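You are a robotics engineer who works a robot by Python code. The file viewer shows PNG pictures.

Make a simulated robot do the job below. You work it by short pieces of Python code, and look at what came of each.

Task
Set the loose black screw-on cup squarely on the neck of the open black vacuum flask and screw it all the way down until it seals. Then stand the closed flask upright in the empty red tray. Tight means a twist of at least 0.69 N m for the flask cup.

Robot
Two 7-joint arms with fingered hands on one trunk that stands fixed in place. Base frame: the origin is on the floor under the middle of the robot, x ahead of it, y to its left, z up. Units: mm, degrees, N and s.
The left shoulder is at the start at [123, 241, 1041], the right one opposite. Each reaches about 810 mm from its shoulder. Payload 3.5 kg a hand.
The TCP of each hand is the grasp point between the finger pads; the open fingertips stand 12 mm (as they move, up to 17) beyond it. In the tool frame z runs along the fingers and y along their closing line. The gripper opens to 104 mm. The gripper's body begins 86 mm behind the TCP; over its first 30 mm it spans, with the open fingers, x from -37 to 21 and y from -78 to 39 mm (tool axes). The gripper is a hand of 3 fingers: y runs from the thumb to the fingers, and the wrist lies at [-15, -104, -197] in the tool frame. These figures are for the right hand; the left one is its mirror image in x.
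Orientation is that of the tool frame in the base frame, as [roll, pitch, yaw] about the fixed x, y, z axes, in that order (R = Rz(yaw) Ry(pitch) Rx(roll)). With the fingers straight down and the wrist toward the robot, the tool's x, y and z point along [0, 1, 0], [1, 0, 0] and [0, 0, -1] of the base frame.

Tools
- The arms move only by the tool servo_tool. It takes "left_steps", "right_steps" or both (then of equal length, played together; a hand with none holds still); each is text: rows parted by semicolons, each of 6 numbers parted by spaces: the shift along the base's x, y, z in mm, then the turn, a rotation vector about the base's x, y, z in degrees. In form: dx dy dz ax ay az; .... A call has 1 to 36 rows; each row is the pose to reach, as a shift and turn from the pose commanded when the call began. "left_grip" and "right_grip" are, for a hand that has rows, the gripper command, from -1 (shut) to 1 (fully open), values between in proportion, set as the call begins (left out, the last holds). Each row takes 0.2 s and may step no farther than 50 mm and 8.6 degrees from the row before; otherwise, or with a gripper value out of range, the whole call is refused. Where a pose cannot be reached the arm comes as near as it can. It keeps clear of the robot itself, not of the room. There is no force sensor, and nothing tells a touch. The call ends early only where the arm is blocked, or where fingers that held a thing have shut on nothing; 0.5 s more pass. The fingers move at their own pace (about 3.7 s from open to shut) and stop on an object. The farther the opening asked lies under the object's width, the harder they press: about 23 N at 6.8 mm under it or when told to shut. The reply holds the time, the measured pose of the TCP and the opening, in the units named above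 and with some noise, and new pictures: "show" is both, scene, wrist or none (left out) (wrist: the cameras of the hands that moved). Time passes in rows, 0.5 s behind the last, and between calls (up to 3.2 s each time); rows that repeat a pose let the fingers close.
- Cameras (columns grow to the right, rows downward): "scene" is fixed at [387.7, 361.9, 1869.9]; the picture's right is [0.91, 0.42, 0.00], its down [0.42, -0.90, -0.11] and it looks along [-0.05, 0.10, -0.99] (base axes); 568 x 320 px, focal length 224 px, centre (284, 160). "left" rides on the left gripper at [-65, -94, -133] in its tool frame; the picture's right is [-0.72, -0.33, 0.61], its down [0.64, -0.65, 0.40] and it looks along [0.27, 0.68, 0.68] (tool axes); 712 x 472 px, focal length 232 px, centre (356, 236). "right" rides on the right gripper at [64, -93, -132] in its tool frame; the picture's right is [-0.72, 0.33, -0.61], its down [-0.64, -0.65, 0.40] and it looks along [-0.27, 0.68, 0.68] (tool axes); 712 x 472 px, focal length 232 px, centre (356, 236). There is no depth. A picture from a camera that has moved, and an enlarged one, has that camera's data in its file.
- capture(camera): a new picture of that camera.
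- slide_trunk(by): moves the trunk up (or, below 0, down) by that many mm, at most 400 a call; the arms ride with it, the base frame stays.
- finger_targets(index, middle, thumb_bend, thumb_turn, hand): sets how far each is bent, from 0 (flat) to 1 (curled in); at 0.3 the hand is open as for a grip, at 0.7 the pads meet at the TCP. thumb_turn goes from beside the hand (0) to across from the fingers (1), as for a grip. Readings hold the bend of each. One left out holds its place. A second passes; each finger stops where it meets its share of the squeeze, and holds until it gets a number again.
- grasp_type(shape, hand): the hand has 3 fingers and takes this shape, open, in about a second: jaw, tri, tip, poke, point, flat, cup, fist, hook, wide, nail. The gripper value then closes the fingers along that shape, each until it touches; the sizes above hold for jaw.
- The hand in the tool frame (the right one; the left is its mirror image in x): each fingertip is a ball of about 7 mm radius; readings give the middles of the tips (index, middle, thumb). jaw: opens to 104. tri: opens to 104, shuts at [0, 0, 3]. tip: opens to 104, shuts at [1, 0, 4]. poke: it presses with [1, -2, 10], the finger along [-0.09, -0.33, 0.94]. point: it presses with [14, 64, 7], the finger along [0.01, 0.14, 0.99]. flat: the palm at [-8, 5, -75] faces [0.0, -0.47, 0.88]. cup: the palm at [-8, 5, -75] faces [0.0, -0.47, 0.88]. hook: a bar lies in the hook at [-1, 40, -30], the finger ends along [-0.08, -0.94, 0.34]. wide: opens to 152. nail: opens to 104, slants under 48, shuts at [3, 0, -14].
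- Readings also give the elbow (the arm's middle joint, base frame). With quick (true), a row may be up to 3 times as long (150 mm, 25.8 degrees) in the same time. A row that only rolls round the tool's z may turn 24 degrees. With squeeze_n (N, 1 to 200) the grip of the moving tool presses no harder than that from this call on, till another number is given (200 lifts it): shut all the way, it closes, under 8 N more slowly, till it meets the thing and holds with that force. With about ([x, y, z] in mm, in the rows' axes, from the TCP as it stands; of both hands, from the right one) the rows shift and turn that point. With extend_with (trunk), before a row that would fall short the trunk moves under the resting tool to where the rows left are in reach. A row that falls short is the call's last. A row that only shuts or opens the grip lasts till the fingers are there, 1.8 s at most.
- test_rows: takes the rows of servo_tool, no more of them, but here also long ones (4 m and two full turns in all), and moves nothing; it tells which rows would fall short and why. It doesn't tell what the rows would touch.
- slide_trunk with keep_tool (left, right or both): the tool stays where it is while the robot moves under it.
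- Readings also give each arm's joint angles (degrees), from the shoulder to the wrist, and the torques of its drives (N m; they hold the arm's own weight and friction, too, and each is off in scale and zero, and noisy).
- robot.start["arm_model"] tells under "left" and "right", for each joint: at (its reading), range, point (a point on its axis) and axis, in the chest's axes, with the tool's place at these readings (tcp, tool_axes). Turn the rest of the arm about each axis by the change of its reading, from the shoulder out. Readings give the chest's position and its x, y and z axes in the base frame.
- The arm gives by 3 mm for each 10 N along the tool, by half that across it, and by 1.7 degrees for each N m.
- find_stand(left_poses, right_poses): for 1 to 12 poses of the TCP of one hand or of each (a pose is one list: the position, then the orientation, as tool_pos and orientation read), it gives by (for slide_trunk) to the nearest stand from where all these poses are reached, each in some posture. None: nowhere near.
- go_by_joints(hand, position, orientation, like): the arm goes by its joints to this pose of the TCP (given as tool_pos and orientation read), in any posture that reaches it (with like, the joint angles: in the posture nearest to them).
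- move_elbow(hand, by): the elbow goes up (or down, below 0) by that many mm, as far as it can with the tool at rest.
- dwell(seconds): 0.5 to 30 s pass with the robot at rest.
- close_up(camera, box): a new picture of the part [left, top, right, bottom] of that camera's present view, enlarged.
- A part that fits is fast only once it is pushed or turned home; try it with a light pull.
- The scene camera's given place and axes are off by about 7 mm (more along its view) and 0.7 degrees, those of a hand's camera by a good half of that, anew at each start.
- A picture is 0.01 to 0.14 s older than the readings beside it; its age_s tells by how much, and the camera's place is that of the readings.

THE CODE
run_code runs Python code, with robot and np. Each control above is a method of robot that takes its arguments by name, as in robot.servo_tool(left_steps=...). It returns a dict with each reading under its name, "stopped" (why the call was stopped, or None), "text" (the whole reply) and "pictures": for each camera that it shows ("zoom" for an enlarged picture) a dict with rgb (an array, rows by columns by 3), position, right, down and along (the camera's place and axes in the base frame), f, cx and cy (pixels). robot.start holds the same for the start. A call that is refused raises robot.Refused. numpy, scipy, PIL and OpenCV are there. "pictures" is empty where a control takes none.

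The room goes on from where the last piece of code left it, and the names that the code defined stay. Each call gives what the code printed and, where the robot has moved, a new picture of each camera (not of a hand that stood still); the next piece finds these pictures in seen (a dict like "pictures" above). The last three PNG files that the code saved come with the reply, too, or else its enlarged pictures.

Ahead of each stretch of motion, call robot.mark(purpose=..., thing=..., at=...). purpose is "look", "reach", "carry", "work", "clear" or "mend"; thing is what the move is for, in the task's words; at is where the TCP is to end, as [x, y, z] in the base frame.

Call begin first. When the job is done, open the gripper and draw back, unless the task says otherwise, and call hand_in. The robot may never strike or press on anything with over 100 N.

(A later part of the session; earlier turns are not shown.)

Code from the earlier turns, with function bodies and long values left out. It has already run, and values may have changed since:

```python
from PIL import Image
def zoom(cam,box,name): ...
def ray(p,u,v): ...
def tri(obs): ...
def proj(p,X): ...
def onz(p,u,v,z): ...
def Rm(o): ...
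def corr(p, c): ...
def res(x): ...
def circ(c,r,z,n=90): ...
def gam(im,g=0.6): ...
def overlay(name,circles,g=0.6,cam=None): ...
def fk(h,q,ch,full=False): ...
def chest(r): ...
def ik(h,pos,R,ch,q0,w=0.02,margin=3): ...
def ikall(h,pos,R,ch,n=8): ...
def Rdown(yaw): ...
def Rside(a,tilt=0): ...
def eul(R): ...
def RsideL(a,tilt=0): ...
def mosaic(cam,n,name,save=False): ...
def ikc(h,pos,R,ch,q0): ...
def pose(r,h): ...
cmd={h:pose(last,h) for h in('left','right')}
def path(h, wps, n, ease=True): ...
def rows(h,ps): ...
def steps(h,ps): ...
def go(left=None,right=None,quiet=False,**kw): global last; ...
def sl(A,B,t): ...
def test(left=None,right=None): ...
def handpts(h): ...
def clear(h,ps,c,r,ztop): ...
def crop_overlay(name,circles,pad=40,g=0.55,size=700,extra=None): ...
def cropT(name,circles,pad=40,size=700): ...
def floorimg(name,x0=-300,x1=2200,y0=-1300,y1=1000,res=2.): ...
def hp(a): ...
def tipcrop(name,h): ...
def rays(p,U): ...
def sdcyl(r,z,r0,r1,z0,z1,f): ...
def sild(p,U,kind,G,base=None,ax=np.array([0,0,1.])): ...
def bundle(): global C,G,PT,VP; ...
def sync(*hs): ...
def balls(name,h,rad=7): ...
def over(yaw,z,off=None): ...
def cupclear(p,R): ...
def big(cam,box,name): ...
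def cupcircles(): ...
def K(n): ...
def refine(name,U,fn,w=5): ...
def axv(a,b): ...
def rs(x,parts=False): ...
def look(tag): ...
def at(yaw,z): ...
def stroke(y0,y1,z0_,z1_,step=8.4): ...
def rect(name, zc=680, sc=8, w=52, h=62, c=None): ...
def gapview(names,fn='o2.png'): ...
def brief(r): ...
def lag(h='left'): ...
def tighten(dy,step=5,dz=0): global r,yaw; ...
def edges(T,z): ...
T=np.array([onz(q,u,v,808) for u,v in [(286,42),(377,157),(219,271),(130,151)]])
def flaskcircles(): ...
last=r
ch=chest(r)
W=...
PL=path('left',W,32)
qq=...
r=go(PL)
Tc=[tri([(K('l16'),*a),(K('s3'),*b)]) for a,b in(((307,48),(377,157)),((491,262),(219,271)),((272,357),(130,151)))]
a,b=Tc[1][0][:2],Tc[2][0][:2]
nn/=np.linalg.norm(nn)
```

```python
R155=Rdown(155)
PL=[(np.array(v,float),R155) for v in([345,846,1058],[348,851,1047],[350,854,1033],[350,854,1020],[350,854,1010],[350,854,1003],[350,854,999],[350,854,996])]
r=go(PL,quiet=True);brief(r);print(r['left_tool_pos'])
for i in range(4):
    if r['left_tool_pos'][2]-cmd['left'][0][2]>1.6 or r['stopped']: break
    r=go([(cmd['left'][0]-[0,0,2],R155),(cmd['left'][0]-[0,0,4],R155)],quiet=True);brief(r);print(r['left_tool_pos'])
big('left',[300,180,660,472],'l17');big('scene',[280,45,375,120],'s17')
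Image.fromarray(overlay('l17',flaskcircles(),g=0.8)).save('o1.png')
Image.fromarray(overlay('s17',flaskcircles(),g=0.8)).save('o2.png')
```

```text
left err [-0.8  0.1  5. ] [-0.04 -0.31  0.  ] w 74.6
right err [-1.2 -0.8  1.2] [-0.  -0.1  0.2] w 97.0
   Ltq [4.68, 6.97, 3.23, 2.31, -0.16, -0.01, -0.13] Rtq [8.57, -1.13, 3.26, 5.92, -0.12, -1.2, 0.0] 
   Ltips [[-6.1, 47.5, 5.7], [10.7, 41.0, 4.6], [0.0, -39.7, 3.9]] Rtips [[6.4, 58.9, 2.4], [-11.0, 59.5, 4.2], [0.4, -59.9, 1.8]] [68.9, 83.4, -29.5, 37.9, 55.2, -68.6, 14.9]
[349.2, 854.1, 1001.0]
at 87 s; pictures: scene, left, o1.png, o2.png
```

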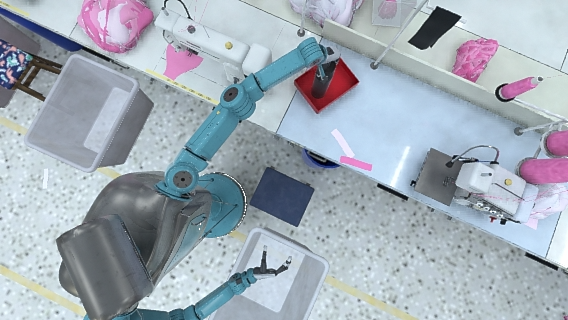

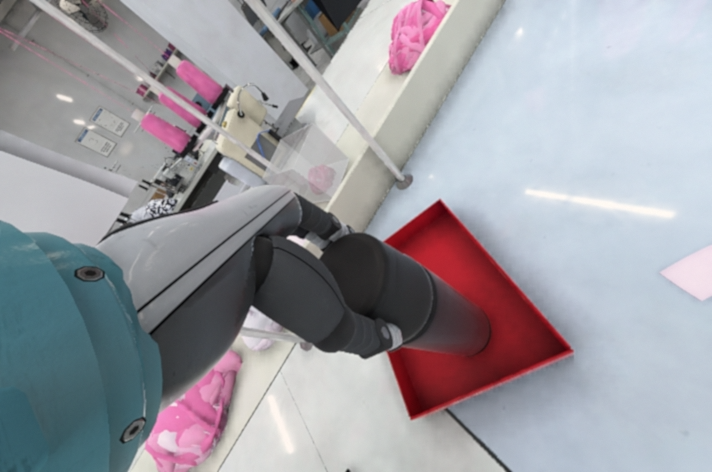

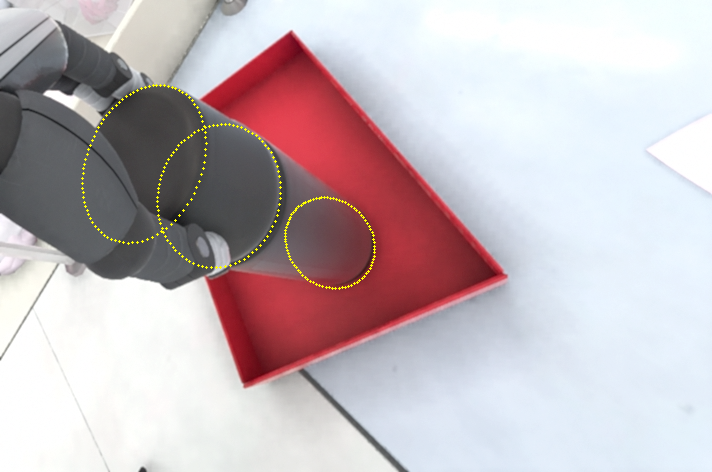

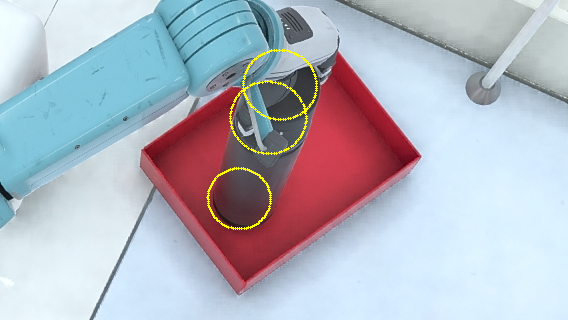

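```python
robot.mark(purpose='clear',thing='closed vacuum flask',at=[350,670,1085])
PL=[(np.array([349.4,854,z],float),R155) for z in(999.5,1001,1001.3,1002,1004,1009)]+[(np.array(v,float),R155) for v in([349,853.5,1019],[348.5,852.5,1032],[348,851,1046],[346,846,1058],[341,832,1068])]+[(np.array(v,float),Rdown(y)) for v,y in(([336,805,1075],153),([335,768,1080],149),([338,728,1083],144),([344,693,1085],139),([350,670,1085],136))]
t=test(PL);print(t,steps('left',PL))
if t.startswith('every'): r=go(PL,left_grip=1)
big('scene',[280,30,375,120],'s18');big('right',[60,280,330,472],'r18');big('left',[260,150,560,400],'l18')
ff=[([349,855],37.6,764),([349,855],37.6,961),([349,855],34,1023)]
Image.fromarray(overlay('s18',ff,g=0.8)).save('o1.png');Image.fromarray(overlay('r18',ff,g=0.8)).save('o2.png');Image.fromarray(overlay('l18',ff,g=0.8)).save('o3.png')
```

```text
every row is in reach (np.float64(40.2), np.float64(5.0))
t: 91.8
left_tool_pos: [350.5, 669.5, 1088.0]
left_orientation: [180.0, -0.1, 136.1]
left_gripper_width: 96.7
left_shape: jaw
left_bend: [0.32, 0.3, 0.34, 0.97]
left_fingertips: [[-5.6, 54.4, 4.0], [10.7, 58.3, 4.4], [0.2, -60.4, 0.8]]
left_joint angles: [76.4, 110.7, -48.2, 95.6, 79.4, -77.5, 34.7]
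left_joint torques: [1.96, 5.08, 6.93, 0.1, -0.19, 0.5, -0.12]
left_elbow: [10.7, 528.9, 1194.6]
right_tool_pos: [499.4, 66.6, 830.8]
right_orientation: [-70.4, -89.5, -19.3]
right_gripper_width: 97.0
right_shape: jaw
right_bend: [0.31, 0.3, 0.33, 0.97]
right_fingertips: [[6.4, 58.9, 2.4], [-11.0, 59.5, 4.2], [0.4, -59.9, 1.8]]
right_joint angles: [40.3, 25.2, -69.3, 86.2, -126.0, -13.2, -105.4]
right_joint torques: [8.54, -0.79, 3.11, 5.9, -0.18, -1.18, -0.06]
right_elbow: [233.7, -344.0, 899.8]
left joints allow a turn about the tool's z of: [80.0, -50.0]
trunk travel left (down, up): [-241.0, 513.0]
chest position: [66.0, 0.1, 1144.6]
chest axes: [[0.9834, 0.0, -0.1816], [0.0, 1.0, -0.0001], [0.1816, 0.0001, 0.9834]]
left err [ 0.5 -0.5  3. ] [0.07 0.07 0.1 ] w 96.7
right err [-1.  -0.4  1.4] [-0.  -0.1  0.2] w 97.0
at 93 s; pictures: scene, left, o1.png, o2.png, o3.png
```

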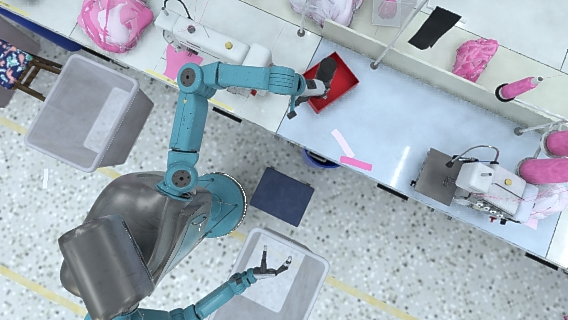

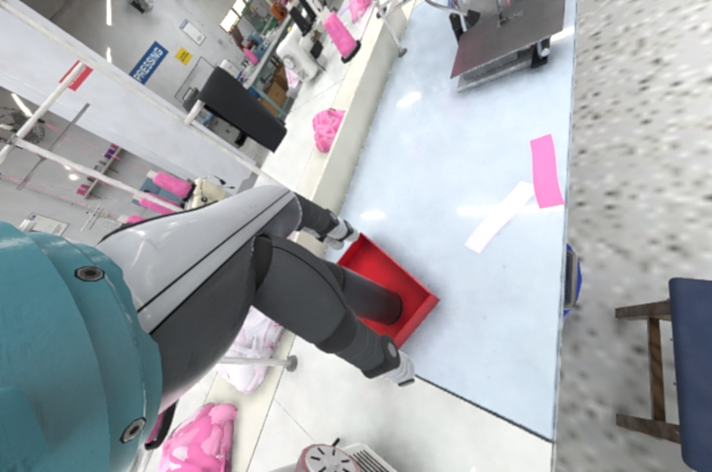

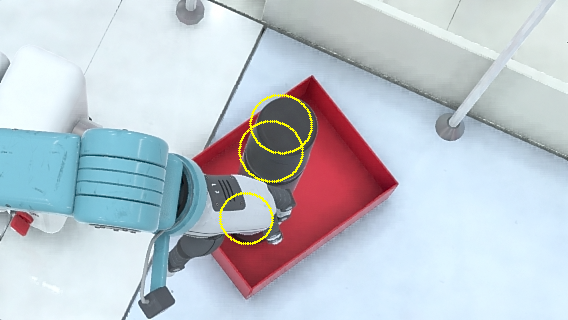

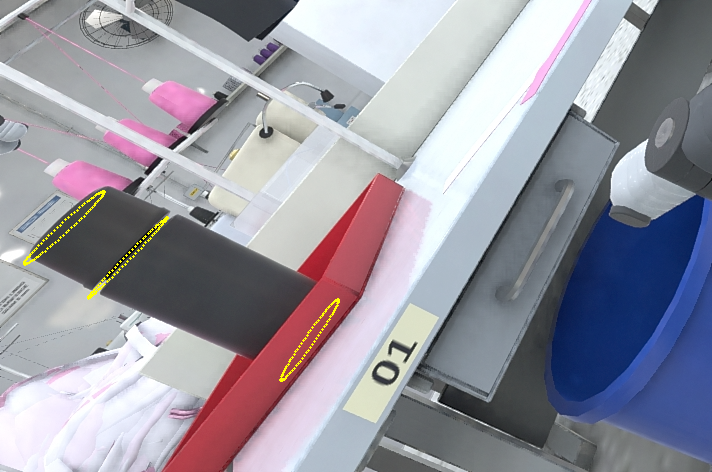

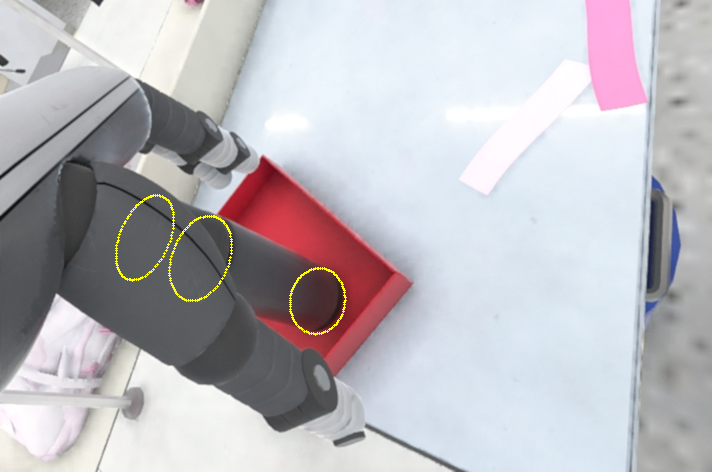

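Request:
hand_in()

```text
Handed in.
```

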